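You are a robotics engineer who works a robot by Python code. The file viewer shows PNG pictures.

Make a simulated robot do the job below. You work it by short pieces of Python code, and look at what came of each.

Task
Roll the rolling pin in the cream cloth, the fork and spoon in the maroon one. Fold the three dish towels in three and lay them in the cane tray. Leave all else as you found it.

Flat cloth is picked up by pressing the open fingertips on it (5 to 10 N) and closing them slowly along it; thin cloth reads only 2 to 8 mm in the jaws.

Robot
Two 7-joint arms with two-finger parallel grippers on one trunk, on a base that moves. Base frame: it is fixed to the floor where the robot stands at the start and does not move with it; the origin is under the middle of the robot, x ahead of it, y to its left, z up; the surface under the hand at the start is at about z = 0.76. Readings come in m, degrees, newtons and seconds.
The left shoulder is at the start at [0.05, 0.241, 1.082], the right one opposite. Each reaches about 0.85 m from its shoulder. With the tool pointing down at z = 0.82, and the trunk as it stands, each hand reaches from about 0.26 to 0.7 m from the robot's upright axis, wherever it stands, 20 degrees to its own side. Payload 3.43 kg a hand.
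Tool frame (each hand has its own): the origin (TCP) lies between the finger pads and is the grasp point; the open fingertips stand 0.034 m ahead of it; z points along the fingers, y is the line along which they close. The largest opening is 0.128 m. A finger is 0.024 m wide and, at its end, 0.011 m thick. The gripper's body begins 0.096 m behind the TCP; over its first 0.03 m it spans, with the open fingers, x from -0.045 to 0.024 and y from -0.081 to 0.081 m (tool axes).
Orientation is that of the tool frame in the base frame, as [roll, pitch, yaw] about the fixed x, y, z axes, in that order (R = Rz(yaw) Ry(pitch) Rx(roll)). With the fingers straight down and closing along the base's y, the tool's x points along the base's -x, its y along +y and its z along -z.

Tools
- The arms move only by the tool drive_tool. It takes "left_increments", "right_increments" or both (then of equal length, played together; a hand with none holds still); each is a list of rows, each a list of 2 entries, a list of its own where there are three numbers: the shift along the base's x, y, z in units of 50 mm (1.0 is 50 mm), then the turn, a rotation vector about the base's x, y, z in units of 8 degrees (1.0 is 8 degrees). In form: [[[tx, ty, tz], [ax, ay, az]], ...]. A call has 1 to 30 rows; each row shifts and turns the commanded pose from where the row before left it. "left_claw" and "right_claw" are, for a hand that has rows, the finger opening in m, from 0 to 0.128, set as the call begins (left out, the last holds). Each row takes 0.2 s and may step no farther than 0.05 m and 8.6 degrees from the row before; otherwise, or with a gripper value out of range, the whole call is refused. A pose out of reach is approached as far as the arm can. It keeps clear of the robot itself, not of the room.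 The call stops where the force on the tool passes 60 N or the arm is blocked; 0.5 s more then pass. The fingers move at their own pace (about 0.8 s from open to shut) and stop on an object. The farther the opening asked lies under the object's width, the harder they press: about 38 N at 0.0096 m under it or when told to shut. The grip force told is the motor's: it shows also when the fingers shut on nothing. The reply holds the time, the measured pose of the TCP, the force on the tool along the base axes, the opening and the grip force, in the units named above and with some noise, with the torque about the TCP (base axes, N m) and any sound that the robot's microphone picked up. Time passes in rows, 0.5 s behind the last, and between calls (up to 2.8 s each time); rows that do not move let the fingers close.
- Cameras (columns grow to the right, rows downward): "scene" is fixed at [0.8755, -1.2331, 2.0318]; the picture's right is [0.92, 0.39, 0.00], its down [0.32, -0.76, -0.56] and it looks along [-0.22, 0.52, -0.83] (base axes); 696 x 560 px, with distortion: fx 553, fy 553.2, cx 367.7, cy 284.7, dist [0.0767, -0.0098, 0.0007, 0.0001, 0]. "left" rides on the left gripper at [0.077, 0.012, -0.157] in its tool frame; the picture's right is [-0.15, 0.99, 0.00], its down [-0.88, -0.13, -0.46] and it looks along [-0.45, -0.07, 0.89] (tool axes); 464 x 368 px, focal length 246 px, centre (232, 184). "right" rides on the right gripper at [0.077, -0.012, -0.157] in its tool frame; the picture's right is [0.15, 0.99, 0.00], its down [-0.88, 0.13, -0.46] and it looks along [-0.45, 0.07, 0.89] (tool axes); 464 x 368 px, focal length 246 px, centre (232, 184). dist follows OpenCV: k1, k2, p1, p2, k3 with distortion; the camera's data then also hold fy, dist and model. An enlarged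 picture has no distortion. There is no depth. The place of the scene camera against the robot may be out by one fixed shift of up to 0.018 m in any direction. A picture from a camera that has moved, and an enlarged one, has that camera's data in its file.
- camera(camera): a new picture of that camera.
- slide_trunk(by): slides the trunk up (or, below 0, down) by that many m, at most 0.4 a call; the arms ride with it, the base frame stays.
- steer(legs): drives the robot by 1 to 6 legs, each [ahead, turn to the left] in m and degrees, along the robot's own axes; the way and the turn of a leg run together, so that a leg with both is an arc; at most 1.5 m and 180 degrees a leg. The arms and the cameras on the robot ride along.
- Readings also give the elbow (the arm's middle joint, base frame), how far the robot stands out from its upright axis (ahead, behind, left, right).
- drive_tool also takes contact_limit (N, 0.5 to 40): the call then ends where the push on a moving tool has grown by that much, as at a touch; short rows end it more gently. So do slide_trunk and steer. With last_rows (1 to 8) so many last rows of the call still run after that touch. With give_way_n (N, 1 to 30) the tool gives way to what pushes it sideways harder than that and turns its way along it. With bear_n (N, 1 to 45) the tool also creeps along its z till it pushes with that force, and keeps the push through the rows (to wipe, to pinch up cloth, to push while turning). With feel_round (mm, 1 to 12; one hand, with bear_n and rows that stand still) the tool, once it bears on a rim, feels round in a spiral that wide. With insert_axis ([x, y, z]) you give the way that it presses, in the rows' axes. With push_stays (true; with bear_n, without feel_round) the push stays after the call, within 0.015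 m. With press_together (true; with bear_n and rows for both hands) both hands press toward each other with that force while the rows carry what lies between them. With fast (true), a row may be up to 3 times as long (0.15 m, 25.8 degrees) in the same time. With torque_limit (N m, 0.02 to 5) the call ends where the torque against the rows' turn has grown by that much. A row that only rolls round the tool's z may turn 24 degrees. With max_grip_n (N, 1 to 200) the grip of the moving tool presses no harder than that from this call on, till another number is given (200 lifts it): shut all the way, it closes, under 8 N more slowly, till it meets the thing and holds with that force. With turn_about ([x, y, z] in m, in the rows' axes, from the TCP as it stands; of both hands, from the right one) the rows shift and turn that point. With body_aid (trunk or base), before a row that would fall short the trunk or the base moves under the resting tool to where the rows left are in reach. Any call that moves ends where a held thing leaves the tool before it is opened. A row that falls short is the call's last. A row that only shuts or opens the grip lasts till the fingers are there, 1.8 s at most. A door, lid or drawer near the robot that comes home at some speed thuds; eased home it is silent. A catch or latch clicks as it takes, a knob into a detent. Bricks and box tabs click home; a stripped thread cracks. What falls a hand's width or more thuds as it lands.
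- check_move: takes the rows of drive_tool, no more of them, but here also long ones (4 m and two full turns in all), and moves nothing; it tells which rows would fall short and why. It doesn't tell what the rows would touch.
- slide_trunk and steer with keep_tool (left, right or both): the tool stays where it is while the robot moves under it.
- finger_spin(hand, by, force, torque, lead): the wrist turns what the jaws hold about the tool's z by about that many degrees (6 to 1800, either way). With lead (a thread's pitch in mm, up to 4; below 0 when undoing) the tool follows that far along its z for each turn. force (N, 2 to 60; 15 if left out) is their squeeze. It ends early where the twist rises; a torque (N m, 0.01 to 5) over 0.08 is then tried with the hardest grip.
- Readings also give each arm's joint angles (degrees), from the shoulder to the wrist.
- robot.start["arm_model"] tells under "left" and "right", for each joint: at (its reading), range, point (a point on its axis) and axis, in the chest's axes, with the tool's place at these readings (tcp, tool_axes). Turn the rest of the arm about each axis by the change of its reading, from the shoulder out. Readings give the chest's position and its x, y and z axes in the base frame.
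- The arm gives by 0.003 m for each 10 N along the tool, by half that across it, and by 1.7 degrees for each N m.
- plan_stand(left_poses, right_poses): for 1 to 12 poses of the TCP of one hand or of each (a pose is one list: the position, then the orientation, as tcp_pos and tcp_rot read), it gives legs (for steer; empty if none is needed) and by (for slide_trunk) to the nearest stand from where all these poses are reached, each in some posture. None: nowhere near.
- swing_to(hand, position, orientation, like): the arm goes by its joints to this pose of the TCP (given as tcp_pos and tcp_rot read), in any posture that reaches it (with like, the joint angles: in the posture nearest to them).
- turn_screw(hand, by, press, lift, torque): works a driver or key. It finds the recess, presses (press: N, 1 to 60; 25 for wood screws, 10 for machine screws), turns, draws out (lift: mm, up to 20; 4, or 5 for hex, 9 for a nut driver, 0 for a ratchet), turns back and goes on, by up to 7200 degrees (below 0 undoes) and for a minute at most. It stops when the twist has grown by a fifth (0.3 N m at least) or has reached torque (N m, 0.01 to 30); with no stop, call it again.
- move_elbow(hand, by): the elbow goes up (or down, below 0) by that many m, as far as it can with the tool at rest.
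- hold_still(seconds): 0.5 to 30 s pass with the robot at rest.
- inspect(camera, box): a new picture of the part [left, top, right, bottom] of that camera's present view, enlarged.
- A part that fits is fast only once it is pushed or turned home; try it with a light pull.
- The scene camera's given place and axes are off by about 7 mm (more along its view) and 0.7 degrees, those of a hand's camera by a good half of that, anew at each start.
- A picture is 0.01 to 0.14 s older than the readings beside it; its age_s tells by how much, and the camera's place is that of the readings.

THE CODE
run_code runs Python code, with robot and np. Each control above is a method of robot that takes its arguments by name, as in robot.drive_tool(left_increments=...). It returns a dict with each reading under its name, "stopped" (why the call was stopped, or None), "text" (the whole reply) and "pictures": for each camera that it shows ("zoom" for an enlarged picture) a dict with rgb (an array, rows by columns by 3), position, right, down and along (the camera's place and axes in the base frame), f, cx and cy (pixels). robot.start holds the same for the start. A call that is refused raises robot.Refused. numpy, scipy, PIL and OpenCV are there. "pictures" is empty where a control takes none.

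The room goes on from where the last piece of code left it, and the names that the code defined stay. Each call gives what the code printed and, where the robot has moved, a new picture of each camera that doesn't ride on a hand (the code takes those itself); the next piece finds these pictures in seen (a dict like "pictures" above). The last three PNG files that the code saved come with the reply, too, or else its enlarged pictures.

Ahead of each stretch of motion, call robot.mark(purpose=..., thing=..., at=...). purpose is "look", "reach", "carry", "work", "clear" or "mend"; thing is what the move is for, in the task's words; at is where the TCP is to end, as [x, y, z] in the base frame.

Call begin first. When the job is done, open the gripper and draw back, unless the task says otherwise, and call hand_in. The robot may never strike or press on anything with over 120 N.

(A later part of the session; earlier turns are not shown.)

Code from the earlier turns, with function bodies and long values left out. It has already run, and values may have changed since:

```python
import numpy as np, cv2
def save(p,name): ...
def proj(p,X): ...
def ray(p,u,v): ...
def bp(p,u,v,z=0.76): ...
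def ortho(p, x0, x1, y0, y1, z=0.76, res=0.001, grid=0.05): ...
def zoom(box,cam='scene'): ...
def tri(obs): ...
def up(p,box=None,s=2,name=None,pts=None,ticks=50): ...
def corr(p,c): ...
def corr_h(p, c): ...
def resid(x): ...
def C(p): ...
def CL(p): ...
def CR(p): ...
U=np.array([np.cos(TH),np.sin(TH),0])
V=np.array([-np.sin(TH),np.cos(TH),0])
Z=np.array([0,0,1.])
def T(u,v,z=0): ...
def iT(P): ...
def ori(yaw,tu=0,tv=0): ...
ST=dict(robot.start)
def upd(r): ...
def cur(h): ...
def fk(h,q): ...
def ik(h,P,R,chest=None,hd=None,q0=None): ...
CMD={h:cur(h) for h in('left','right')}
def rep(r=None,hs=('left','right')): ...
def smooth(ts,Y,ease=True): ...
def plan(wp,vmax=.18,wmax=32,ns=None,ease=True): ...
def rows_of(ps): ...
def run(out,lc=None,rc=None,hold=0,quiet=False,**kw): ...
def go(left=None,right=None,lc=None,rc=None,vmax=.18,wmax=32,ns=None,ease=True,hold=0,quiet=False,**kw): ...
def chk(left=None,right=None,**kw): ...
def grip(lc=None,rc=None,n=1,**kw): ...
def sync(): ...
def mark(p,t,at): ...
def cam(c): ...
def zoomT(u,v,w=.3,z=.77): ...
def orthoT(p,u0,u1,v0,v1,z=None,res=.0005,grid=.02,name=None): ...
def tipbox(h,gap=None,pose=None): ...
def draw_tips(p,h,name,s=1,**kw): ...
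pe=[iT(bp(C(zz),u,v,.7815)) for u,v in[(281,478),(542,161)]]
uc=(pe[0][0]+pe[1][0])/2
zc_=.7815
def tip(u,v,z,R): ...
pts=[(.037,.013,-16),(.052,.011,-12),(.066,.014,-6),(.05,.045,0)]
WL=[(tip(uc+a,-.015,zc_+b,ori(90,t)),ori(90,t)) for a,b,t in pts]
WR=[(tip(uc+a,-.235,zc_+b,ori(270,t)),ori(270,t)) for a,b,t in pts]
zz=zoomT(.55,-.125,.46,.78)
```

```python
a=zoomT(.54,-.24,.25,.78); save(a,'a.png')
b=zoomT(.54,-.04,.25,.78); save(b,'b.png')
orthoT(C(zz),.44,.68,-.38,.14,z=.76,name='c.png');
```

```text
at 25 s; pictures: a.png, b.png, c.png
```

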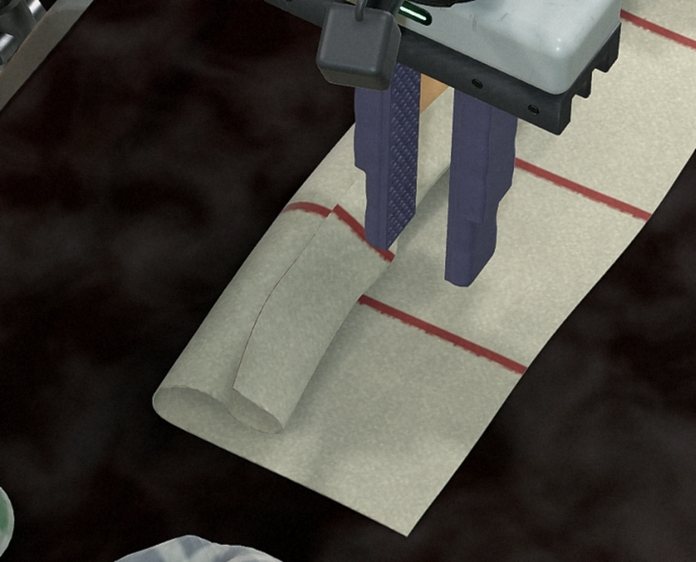

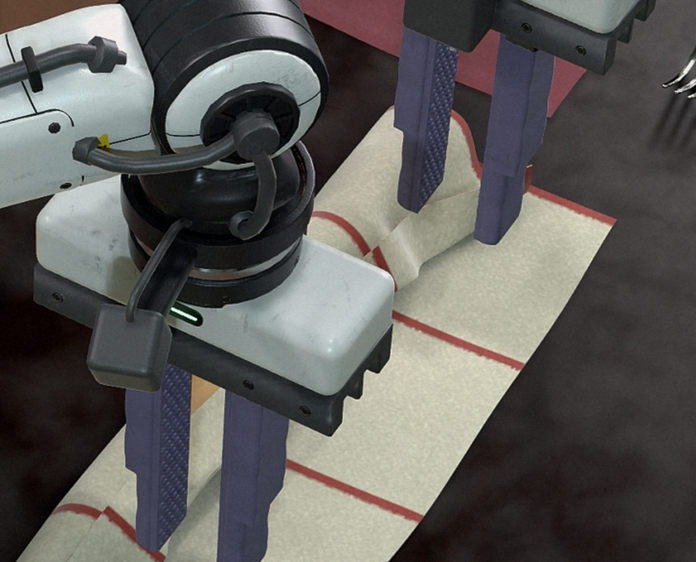

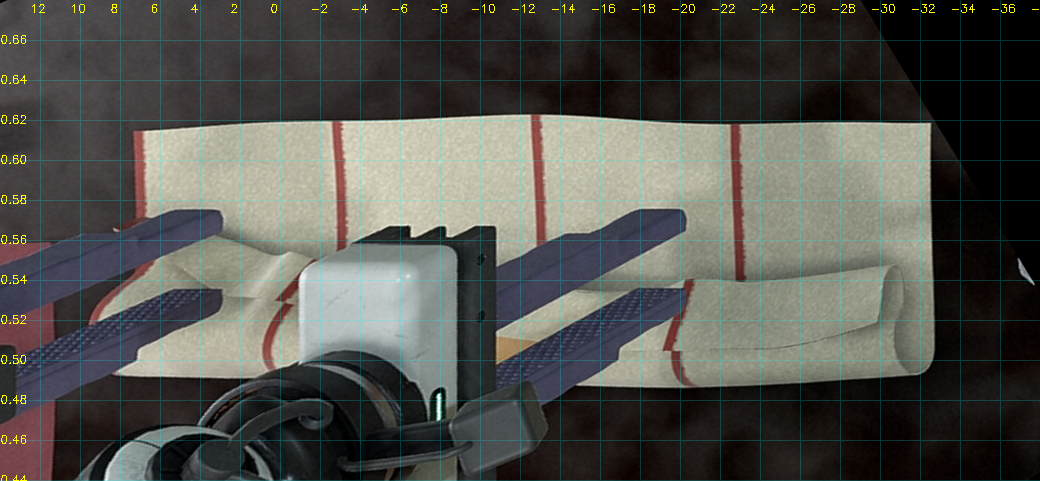

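```python
Lp=cam('left'); Rp=cam('right')
print(iT(bp(CL(Lp),159,84,.792)))
orthoT(CL(Lp),.46,.66,-.16,.10,z=.785,name='a.png',res=.0004)
orthoT(CR(Rp),.46,.66,-.36,-.10,z=.785,name='b.png',res=.0004);
```

```text
[0.5247 0.0493 0.792 ]
at 25 s; pictures: a.png, b.png
```

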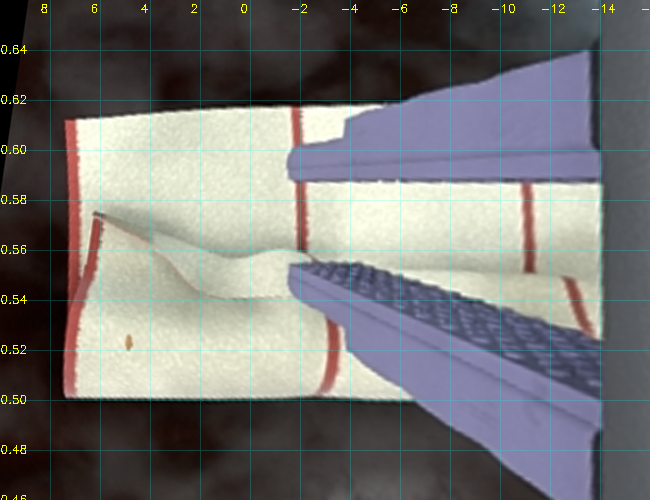

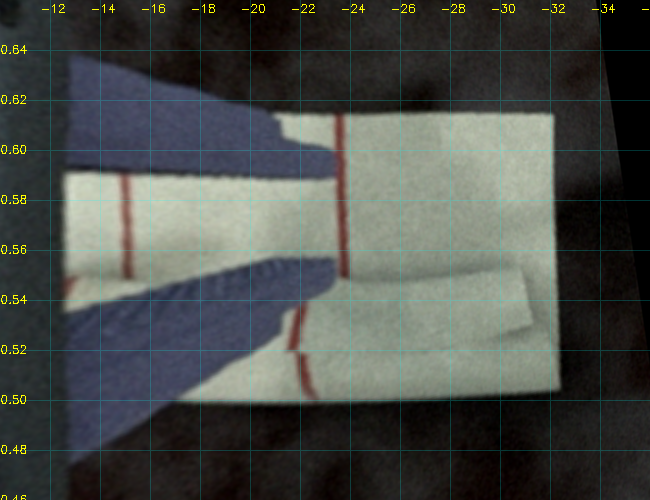

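```python
VL,VR=-.043,-.207
def both(u,z,t=0,vl=None,vr=None):
    vl=VL if vl is None else vl; vr=VR if vr is None else vr
    return (tip(u,vl,z,ori(90,t)),ori(90,t)),(tip(u,vr,z,ori(270,t)),ori(270,t))
def go2(seq,**kw):
    w=[both(*s) for s in seq]; return go(left=[a for a,b in w],right=[b for a,b in w],**kw)
mark('reach','rolling pin in cream cloth',both(.498,.803)[1][0])
go2([(.515,.822),(.499,.803)],lc=.013,rc=.013,vmax=.08)
mark('work','rolling pin in cream cloth',both(.593,.80)[1][0])
out=plan(dict(left=[(None,None),(CMD['left'][0]+U*.094,None)],right=[(None,None),(CMD['right'][0]+U*.094,None)]),ns=[4,13])
run(out,bear_n=5)
zz=zoomT(.57,-.125,.46,.78); save(zz,'a.png')
up(cam('left'),name='b.png'); up(cam('right'),name='c.png');
```

```text
left uvz [ 0.5    -0.0425  0.8337] x [0. 1. 0.] z [ 0. -0. -1.] F [-0.  -0.7 -2. ] gap 0.013 gf 0.1 q [101.2, 2.4, -105.8, 84.7, 102.7, -76.1, -11.0]
right uvz [ 0.4992 -0.2075  0.8333] x [-0. -1. -0.] z [ 0.01  0.   -1.  ] F [-1.2  0.3  0.6] gap 0.0126 gf 0.1 q [78.3, 49.3, -77.9, 110.8, 83.8, -95.4, -29.5]
t 26.3 ["left joints allow a turn about the tool's z of: [160.0, -200.0]", "right joints allow a turn about the tool's z of: [200.0, -140.0]"]
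left uvz [ 0.5933 -0.0425  0.7991] x [0. 1. 0.] z [ 0. -0. -1.] F [-1.2  0.4 -0.4] gap 0.0126 gf 0.2 q [92.6, -4.9, -105.4, 56.0, 100.9, -78.5, -30.8]
right uvz [ 0.5934 -0.2072  0.8309] x [-0. -1. -0.] z [ 0.  0. -1.] F [-1.9  0.1  6.4] gap 0.013 gf 0.5 q [79.9, 38.1, -77.7, 85.8, 81.6, -95.2, -43.3]
t 30.2 ["left joints allow a turn about the tool's z of: [140.0, -210.0]", "right joints allow a turn about the tool's z of: [220.0, -120.0]"]
at 30 s; pictures: scene, a.png, b.png, c.png
```

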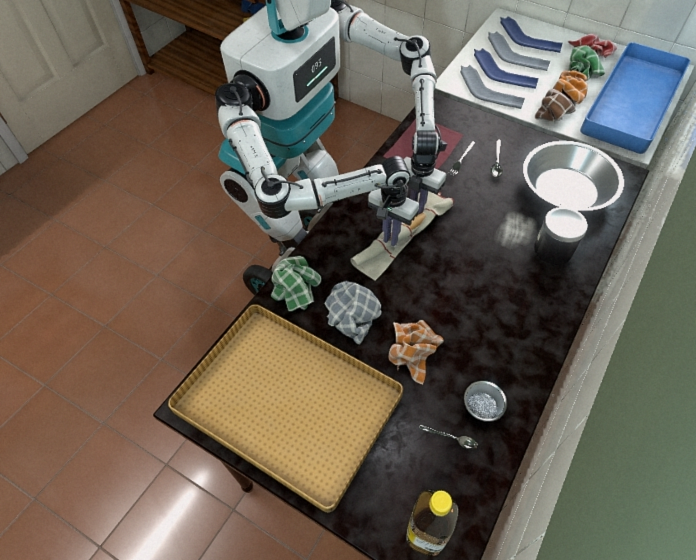

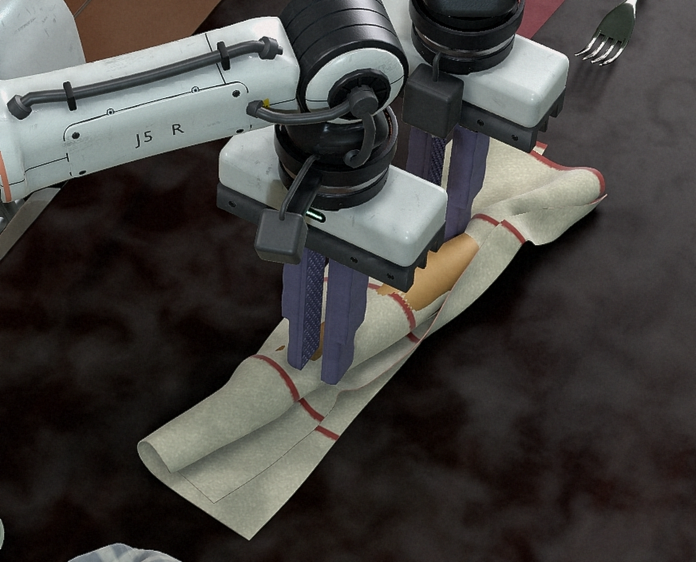

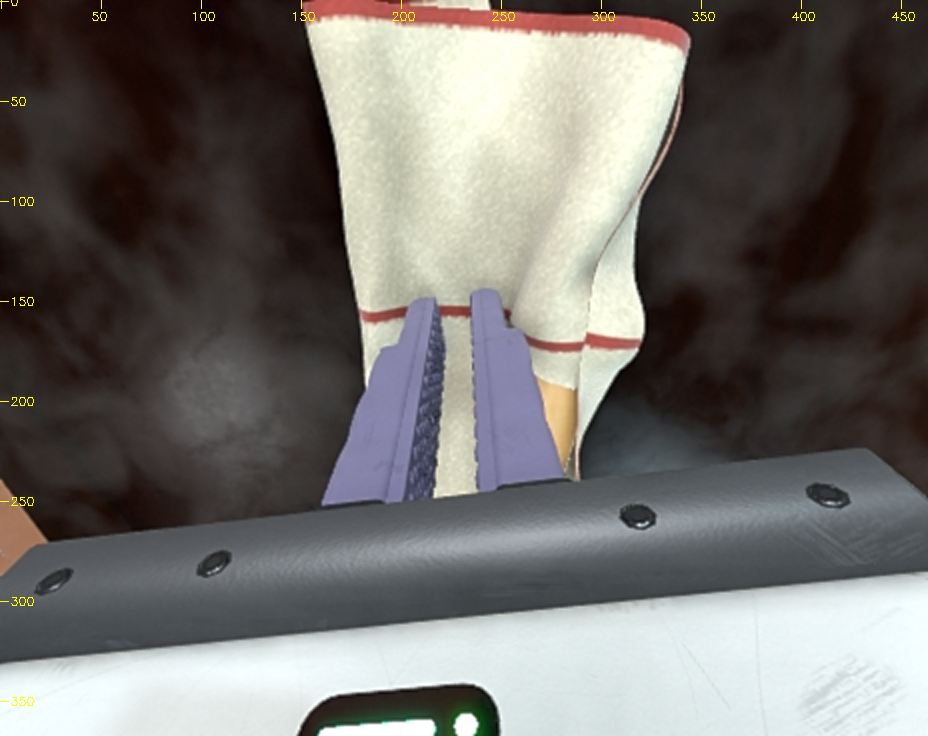

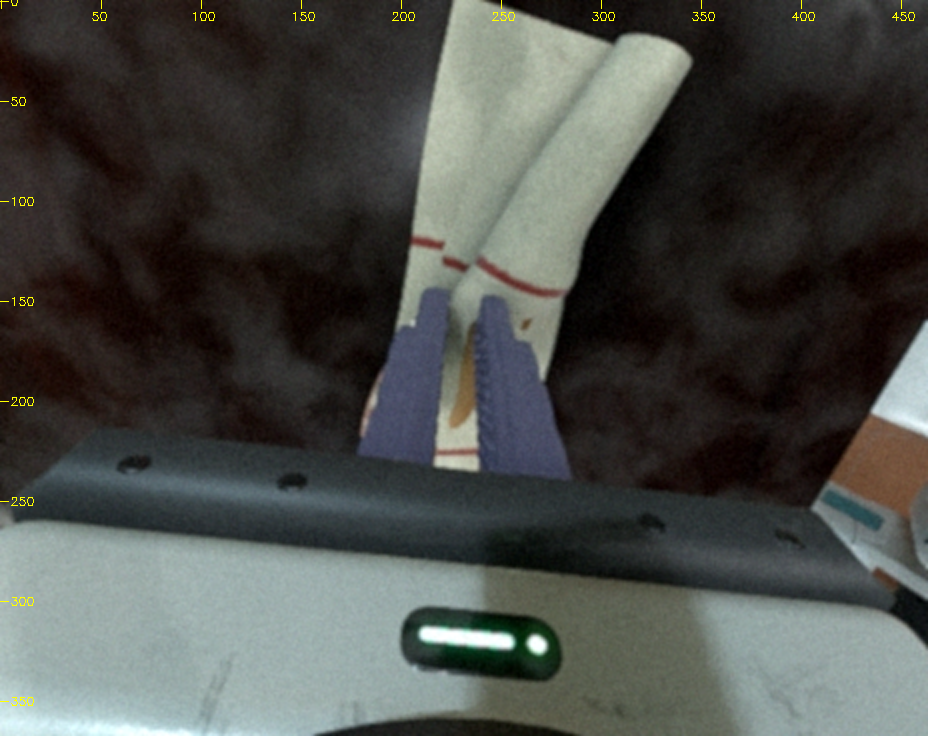

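```python
a=zoomT(.58,-.24,.25,.78); save(a,'a.png')
b=zoomT(.61,-.02,.25,.78); save(b,'b.png')
orthoT(C(zz),.48,.72,-.38,.14,z=.775,name='c.png');
```

```text
at 30 s; pictures: a.png, b.png, c.png
```

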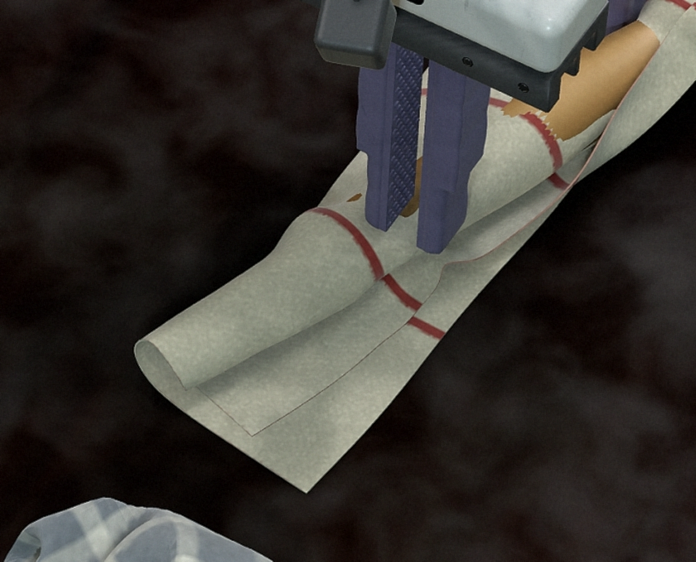

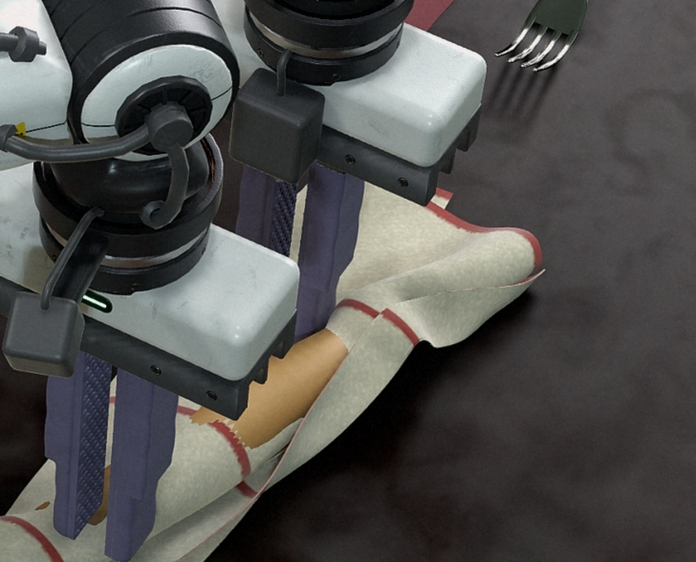

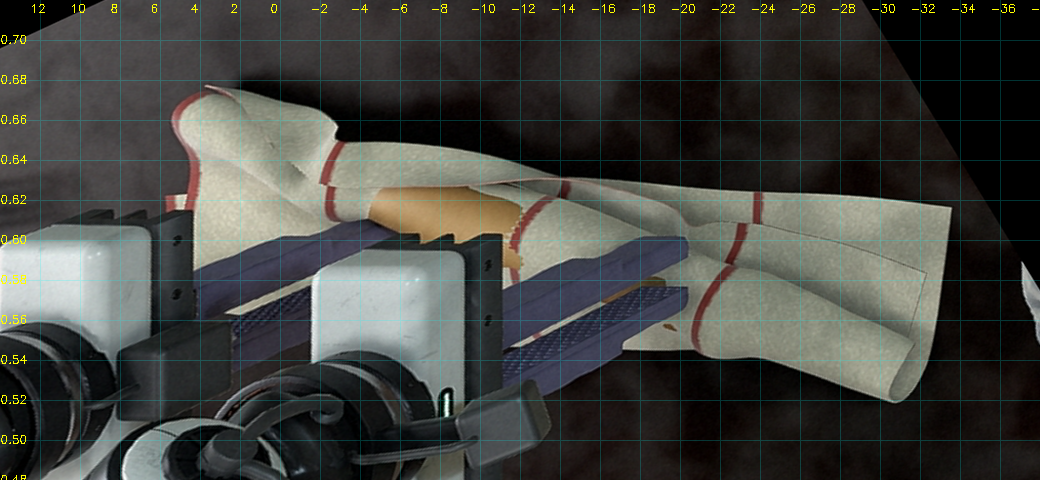

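```python
sync()
mark('mend','rolling pin in cream cloth',T(.53,-.26,.89))
go(left=[(T(.589,-.0425,.85),ori(90)),(T(.57,-.01,.89),None)],right=[(T(.592,-.21,.865),ori(270)),(T(.53,-.26,.89),None)],vmax=.1)
sync()
zz=zoomT(.59,-.125,.46,.78); save(zz,'a.png')
Lp=cam('left'); Rp=cam('right')
up(Lp,name='b.png'); up(Rp,name='c.png');
```

```text
left uvz [ 0.5706 -0.01    0.8903] x [-0.  1.  0.] z [-0.  0. -1.] F [ 0.8  0.4 -1.3] gap 0.013 gf 0.1 q [102.8, 4.2, -100.7, 70.3, 105.3, -85.4, -25.7]
right uvz [ 0.5301 -0.2603  0.8864] x [-0. -1.  0.] z [-0.01 -0.   -1.  ] F [-0.4  0.   0. ] gap 0.0126 gf 0.0 q [82.5, 52.2, -72.5, 102.3, 88.0, -102.5, -40.6]
t 32.2 ["left joints allow a turn about the tool's z of: [140.0, -220.0]", "right joints allow a turn about the tool's z of: [210.0, -130.0]"]
at 32 s; pictures: scene, a.png, b.png, c.png
```

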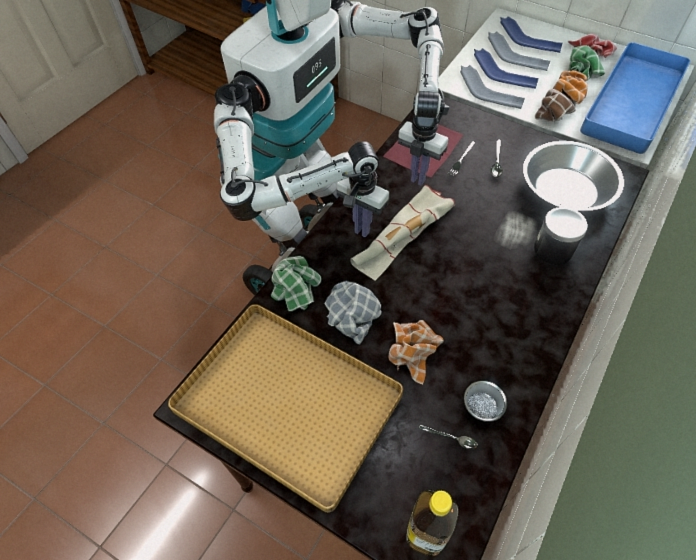

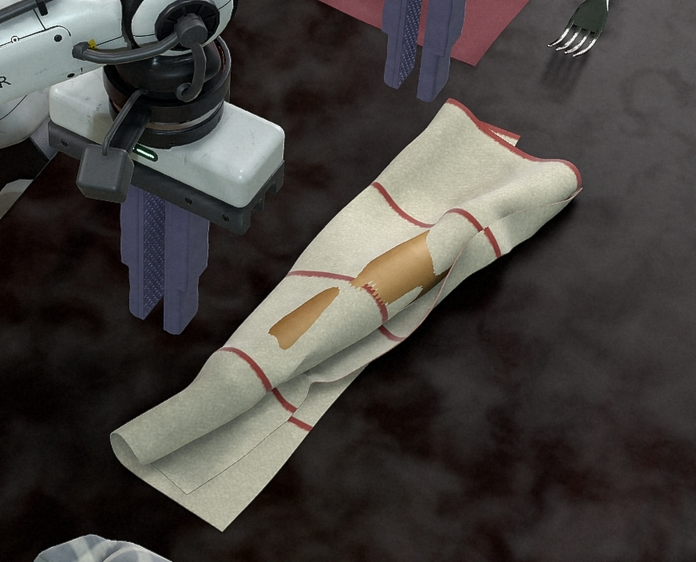

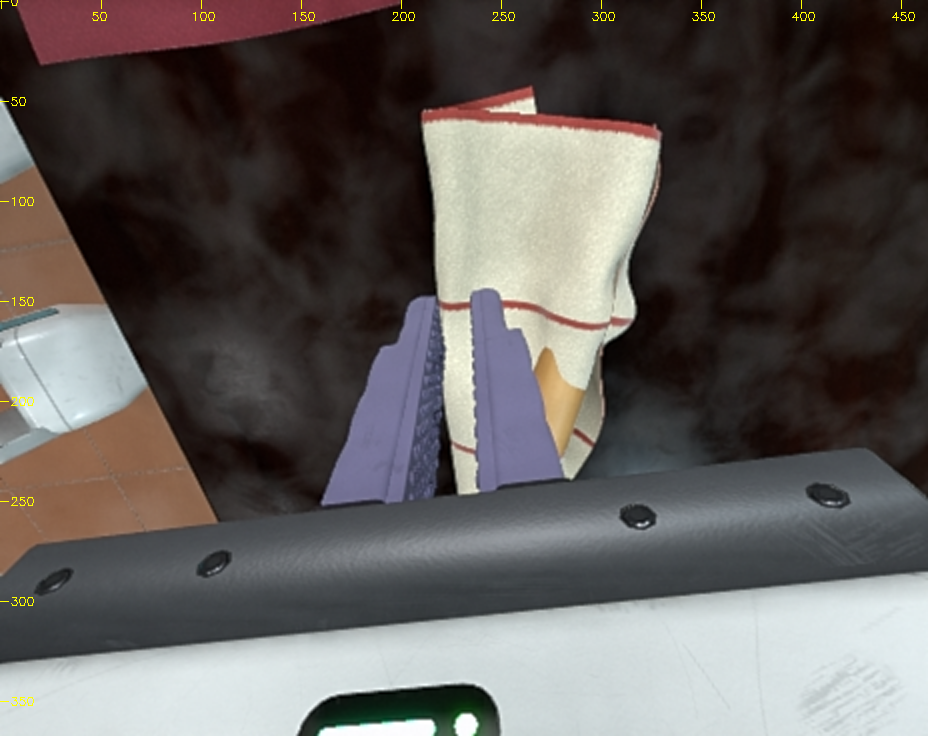

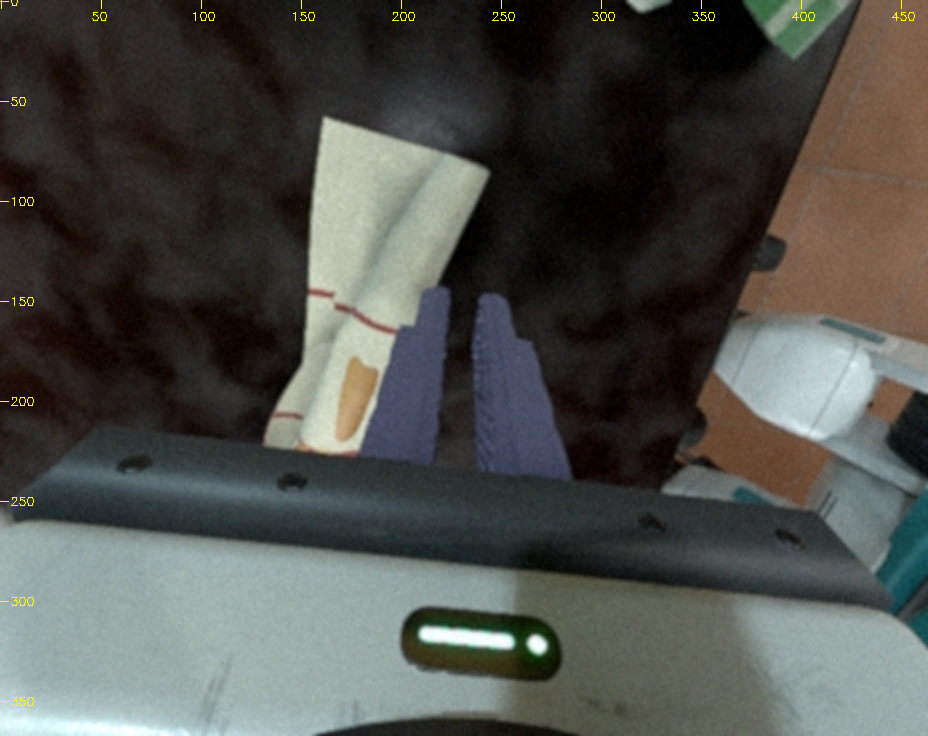

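```python
a=zoomT(.585,-.20,.25,.78); save(a,'a.png')
b=zoomT(.62,-.04,.25,.78); save(b,'b.png')
orthoT(C(zz),.48,.72,-.38,.14,z=.781,name='c.png');
print(ST['chest position'])
```

```text
[0.0696, -0.0043, 1.0806]
at 32 s; pictures: a.png, b.png, c.png
```

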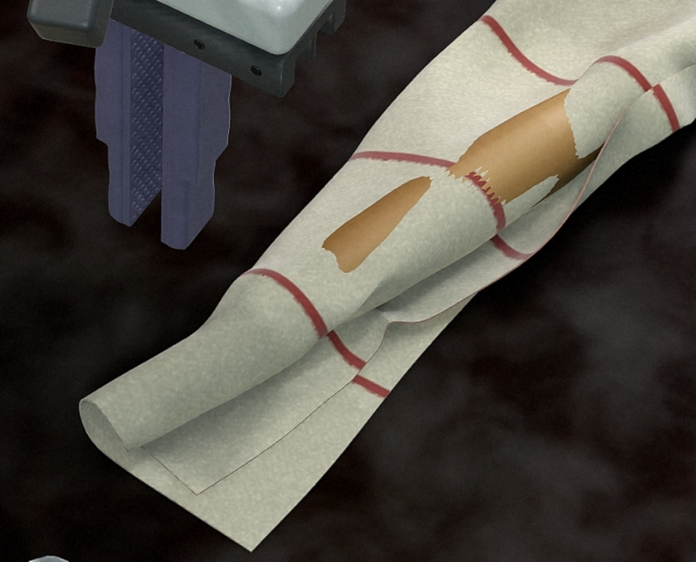

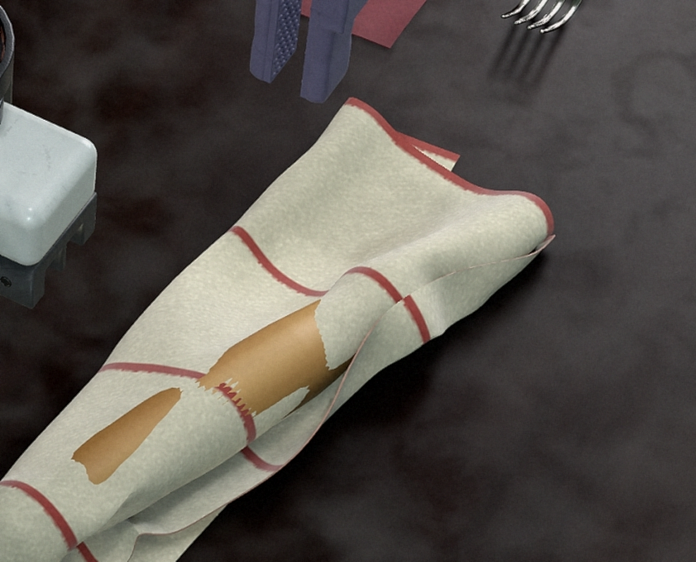

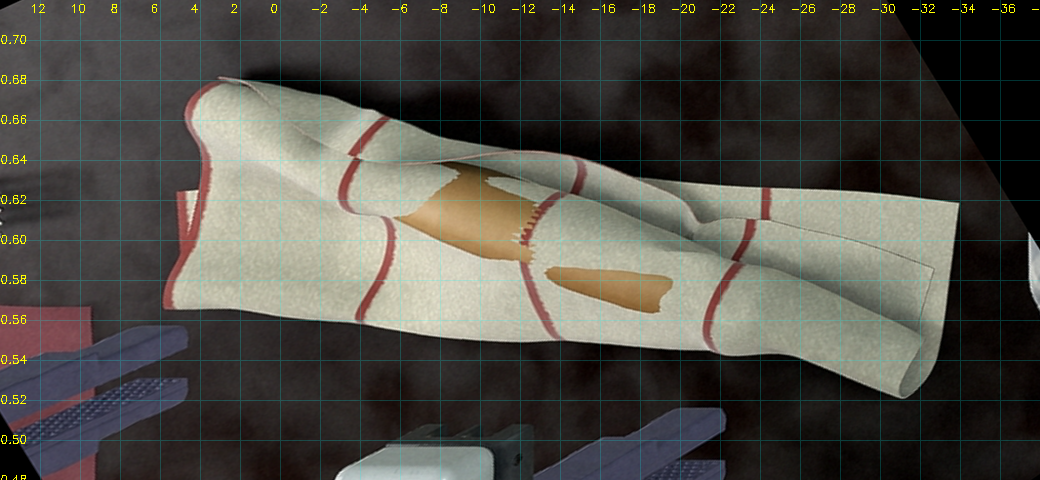

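```python
G=tip(.5973,-.15,.7755,ori(249.2))
mark('mend','rolling pin in cream cloth',G)
go(right=[(G+Z*.05,ori(249.2))],rc=.051,quiet=True); sync(); rep(None,['right'])
Rp=cam('right'); 
im=up(Rp,s=2,pts=proj(CR(Rp),np.array([T(.603+.38*d,-.135+d,.781) for d in np.arange(-.17,.18,.02)])),name='a.png')
b=zoomT(.60,-.14,.25,.79); save(b,'b.png')
```

```text
right uvz [ 0.5974 -0.1499  0.8597] x [-0.36 -0.93  0.  ] z [ 0. -0. -1.] F [-1.4  0.2 -1.5] gap 0.0508 gf 0.1 q [82.6, 29.5, -76.4, 82.8, 82.0, -98.9, -17.3]
at 34 s; pictures: scene, a.png, b.png
```

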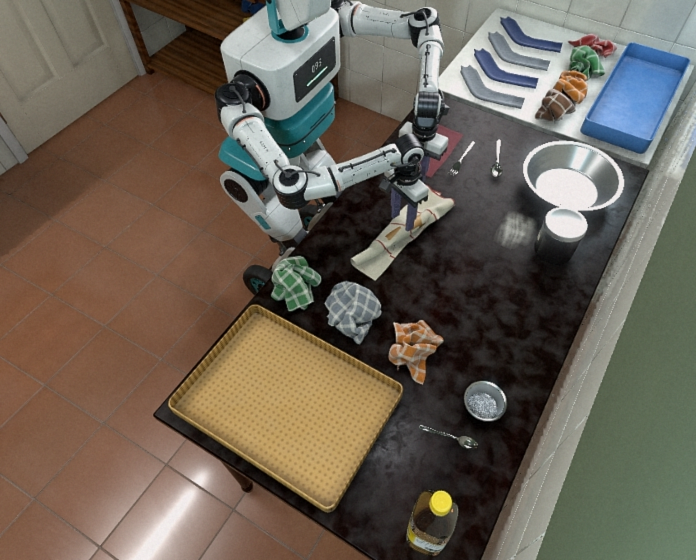

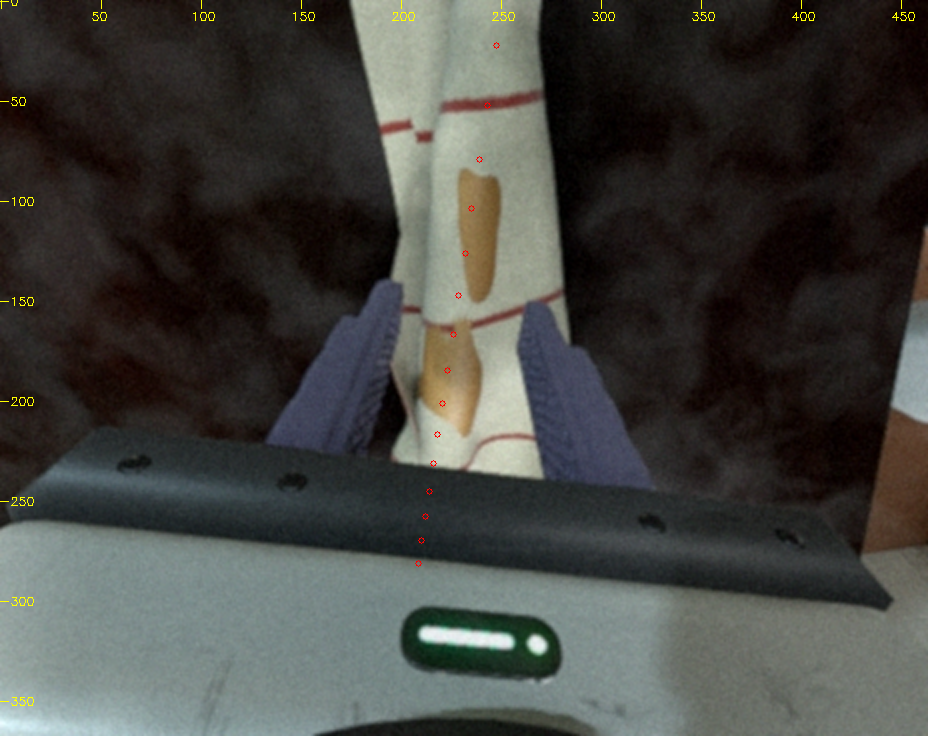

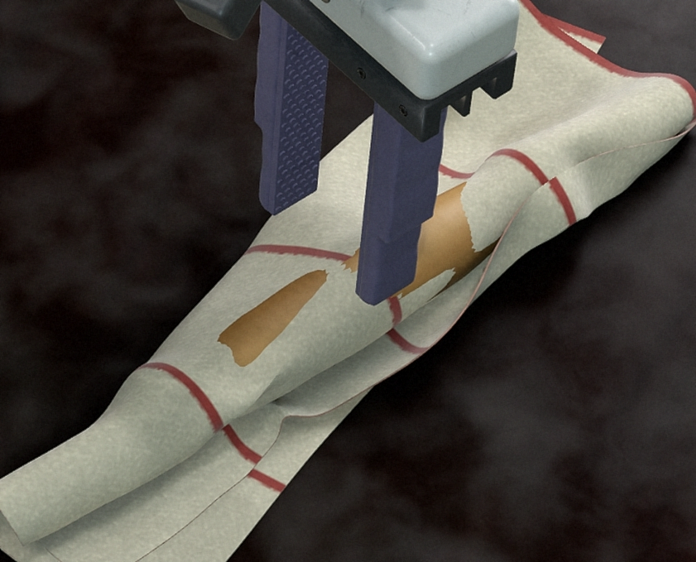

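```python
G=tip(.5935,-.149,.7755,ori(249.5))
go(right=[(G,ori(249.5))],left=[(T(.56,.12,.92),None)],vmax=.11,quiet=True); sync()
grip(rc=0,max_grip_n=25)
sync()
go(right=[(tip(.59,-.147,.82,ori(254)),ori(254)),(tip(.58,-.141,.88,ori(270,10)),ori(270,10))],left=[(T(.55,.15,.93),None),(T(.54,.16,.93),None)],vmax=.08)
zz=zoomT(.59,-.125,.5,.82); save(zz,'a.png')
Lp=cam('left'); Rp=cam('right')
up(Lp,name='b.png'); up(Rp,name='c.png');
```

```text
right uvz [ 0.593  -0.1486  0.8094] x [-0.35 -0.94  0.  ] z [-0.  0. -1.] F [-0.4  0.4 -0.3] gap 0.0385 gf 23.1 q [77.8, 29.8, -78.1, 83.2, 78.9, -94.4, -17.6]
t 36.3 ["right joints allow a turn about the tool's z of: [190.0, -150.0]"]
left uvz [0.5402 0.16   0.9306] x [-0.  1.  0.] z [-0.  0. -1.] F [ 1.3  0.3 -1.1] gap 0.013 gf 0.1 q [108.9, 34.8, -100.2, 95.8, 105.5, -89.5, -30.4]
right uvz [ 0.5746 -0.141   0.9138] x [ 0. -1.  0.] z [ 0.17 -0.   -0.99] F [-1.6  1.1 -5.1] gap 0.0382 gf 22.1 q [87.2, 34.1, -74.7, 98.2, 80.6, -99.5, -28.0]
t 38.2 ["left joints allow a turn about the tool's z of: [140.0, -220.0]", "right joints allow a turn about the tool's z of: [200.0, -140.0]"]
at 39 s; pictures: scene, a.png, b.png, c.png
```

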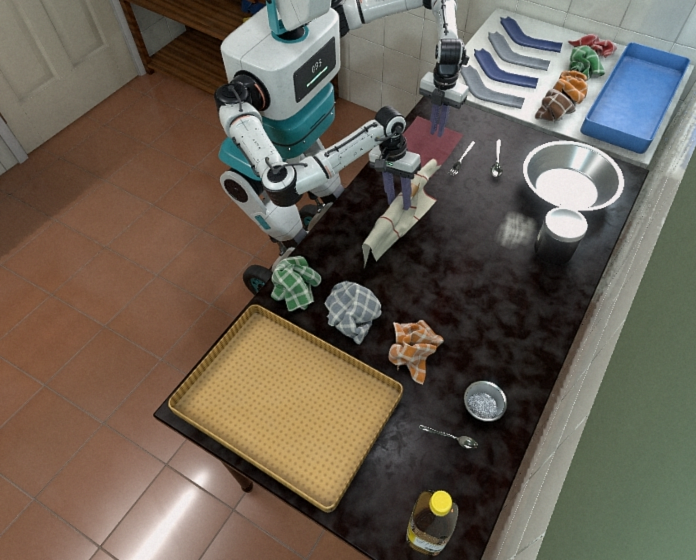

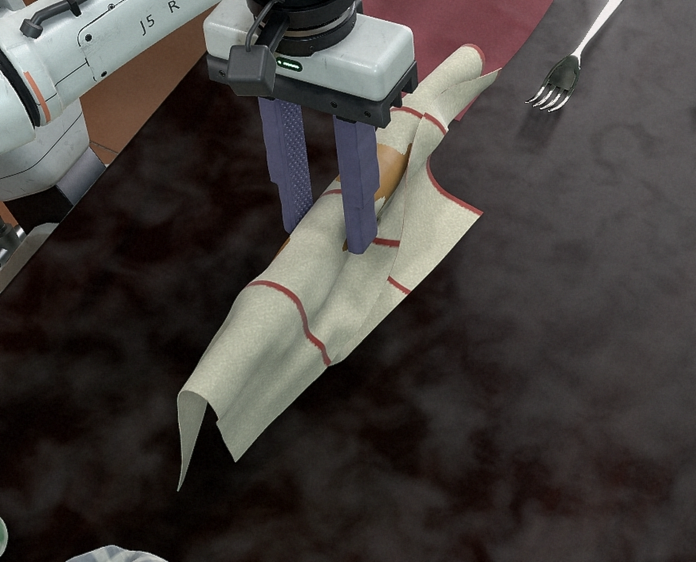

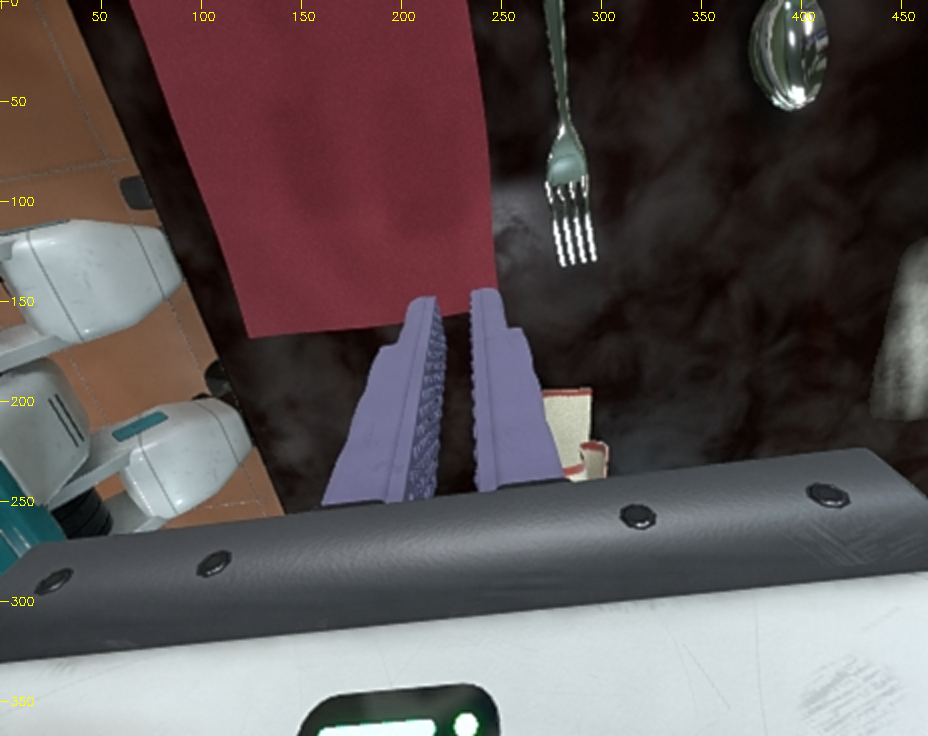

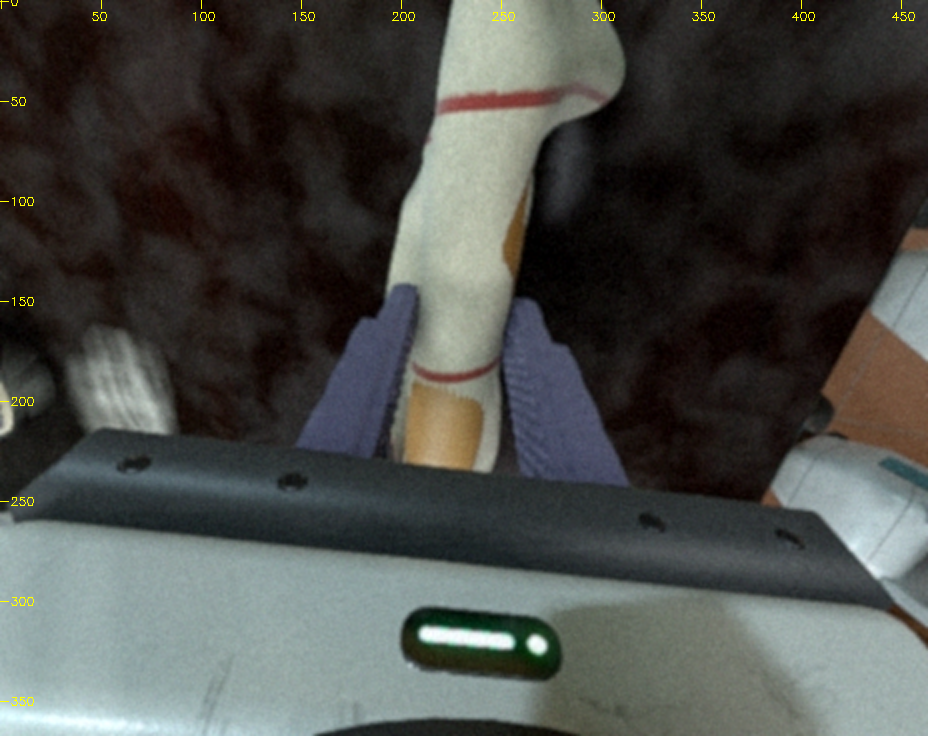

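```python
def bpv(p,u,v,vv):
    d=ray(p,u,v); o=np.array(p['position']); return o+d*(vv-o@V)/(d@V)
def bpu(p,u,v,uu):
    d=ray(p,u,v); o=np.array(p['position']); return o+d*(uu-o@U)/(d@U)
for nm,(u,v),vv in [('back corner',(178,490),-.32),('front corner',(236,461),-.32),('top',(192,392),-.32),('stripe hem',(330,366),-.225),('stripe top',(268,282),-.225),('mid hem',(401,243),-.125),('left top',(470,46),.07),('left hem',(500,70),.07)]:
    print(nm,iT(bpv(C(zz),u,v,vv)))
print(iT(bp(C(zz),483,213,.761)),iT(bp(C(zz),409,293,.761)))
a=zoomT(.585,-.22,.25,.85); save(a,'a.png')
b=zoomT(.59,-.02,.25,.85); save(b,'b.png')
c=zoom([200,170,340,260],'left'); up(c,name='c.png',s=2);
```

```text
back corner [ 0.5662 -0.32    0.7806]
front corner [ 0.6105 -0.32    0.8443]
top [ 0.5764 -0.32    0.8941]
stripe hem [ 0.6272 -0.225   0.854 ]
stripe top [ 0.577  -0.225   0.9085]
mid hem [ 0.625  -0.125   0.8804]
left top [0.5772 0.07   0.8821]
left hem [0.6031 0.07   0.8715]
[0.6205 0.0363 0.761 ] [ 0.6104 -0.0642  0.761 ]
at 39 s; pictures: a.png, b.png, c.png
```

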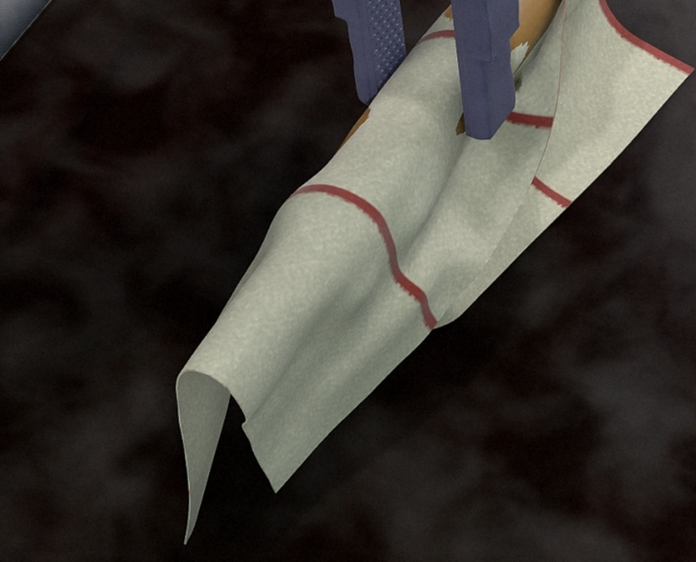

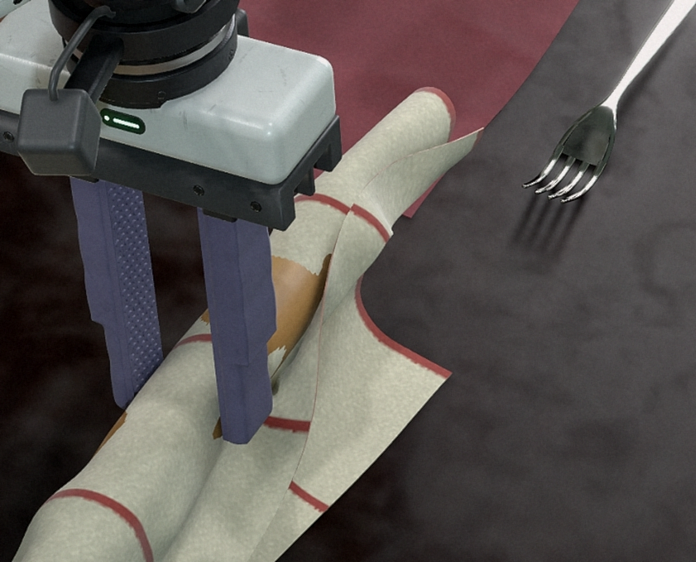

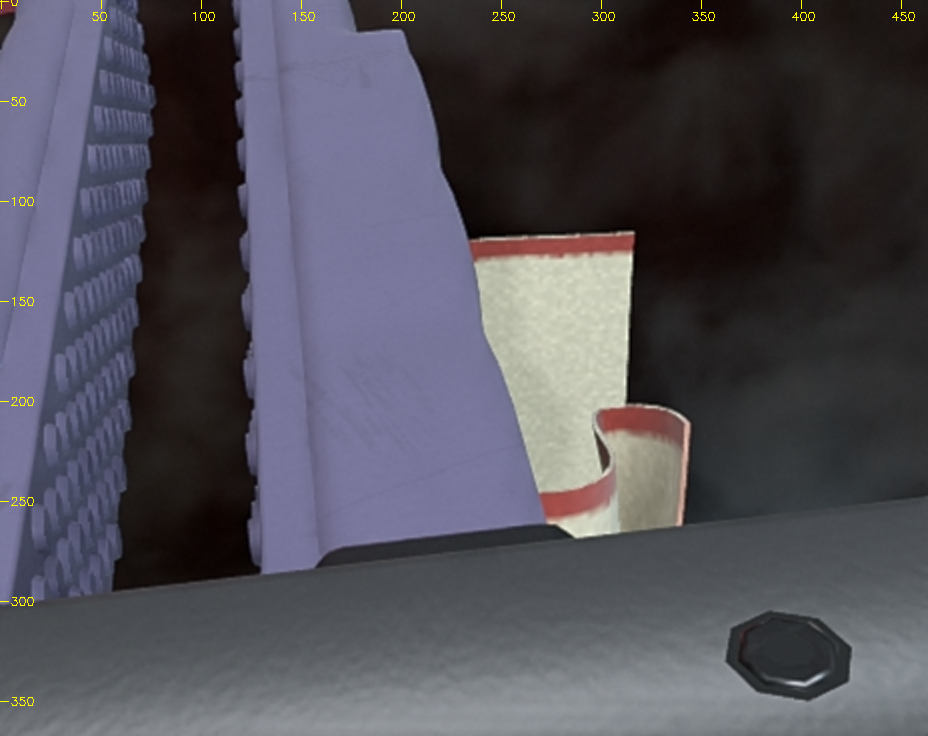

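```python
for nm,(u,v),vv in [('hem top at stripe',(352,205),-.045),('crease at stripe',(390,238),-.045),('stripe on pin',(315,196),-.045),('corner',(484,128),.05),('handle top',(432,88),.05),('midhem',(310,426),-.14)]:
    print(nm,iT(bpv(C(b),u,v,vv)))
sync()
mark('mend','cream cloth',tip(.585,.0,.925,ori(90)))
go(left=[(tip(.585,.005,.925,ori(90)),None)],lc=0.0,vmax=.14); sync()
Lp=cam('left'); up(Lp,name='a.png')
b2=zoomT(.59,-.02,.25,.87); save(b2,'b.png')
```

```text
hem top at stripe [ 0.5965 -0.045   0.9204]
crease at stripe [ 0.6149 -0.045   0.9115]
stripe on pin [ 0.5799 -0.045   0.9168]
corner [0.6119 0.05   0.8937]
handle top [0.5861 0.05   0.9035]
midhem [ 0.6304 -0.14    0.897 ]
left uvz [0.584  0.0052 0.9581] x [-0.    1.    0.01] z [-0.01  0.01 -1.  ] F [-0.3  2.  -2.3] gap 0.0 gf 13.7 q [108.5, 4.4, -98.4, 64.4, 109.7, -92.3, -30.9]
t 40.8 ["left joints allow a turn about the tool's z of: [140.0, -220.0]"]
at 41 s; pictures: scene, a.png, b.png
```

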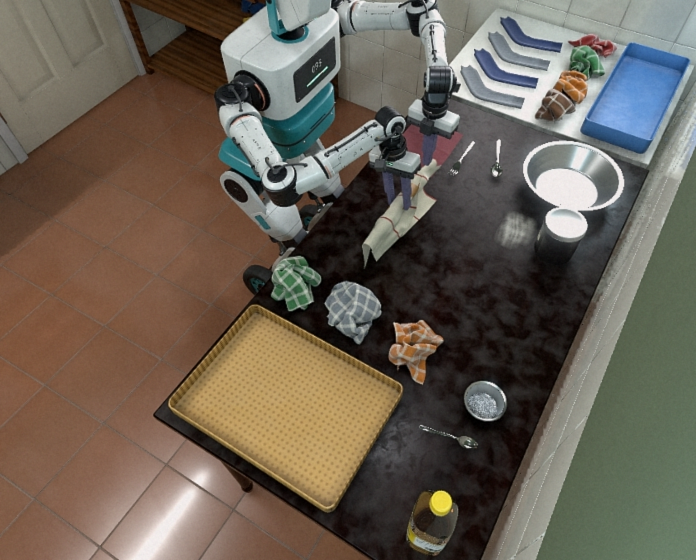

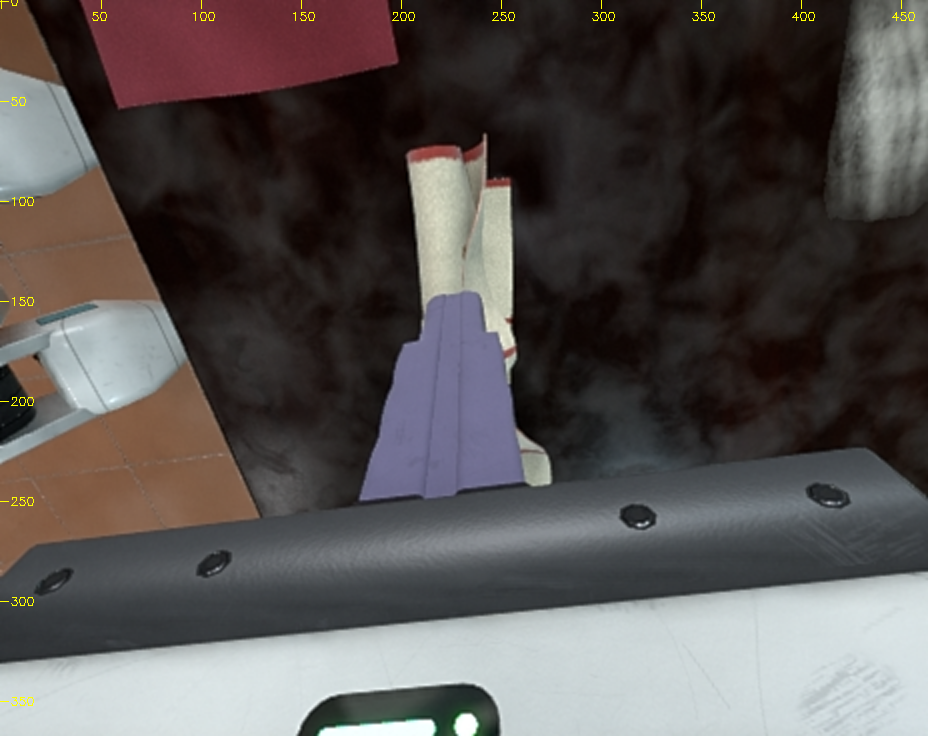

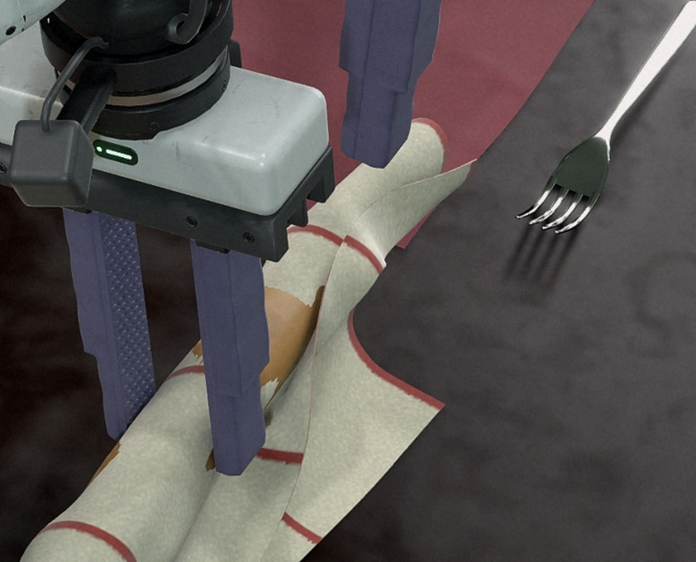

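```python
Lz=zoom([170,50,300,200],'left'); up(Lz,name='a.png',s=2)
print('corner',*[iT(x) if i==0 else x for i,x in enumerate(tri([(C(b2),477,160),(CL(Lp),242.5,66)]))])
print('handle top',*[iT(x) if i==0 else x for i,x in enumerate(tri([(C(b2),430,120),(CL(Lp),220,73)]))])
print('crease stripe',*[iT(x) if i==0 else x for i,x in enumerate(tri([(C(b2),384,268),(CL(Lp),256.5,176)]))])
print('base corner',*[iT(x) if i==0 else x for i,x in enumerate(tri([(C(b2),444,405),(CL(Lp),254.5,89)]))])
b3=zoomT(.59,-.0,.12,.89); save(b3,'b.png')
```

```text
corner [0.6036 0.0728 0.8707] [0.0002 0.0002]
handle top [0.5822 0.0702 0.8846] [0.0017 0.0017]
crease stripe [ 0.606  -0.0262  0.892 ] [0.0014 0.0014]
base corner [0.6195 0.0391 0.758 ] [0.0004 0.0004]
at 41 s; pictures: a.png, b.png
```

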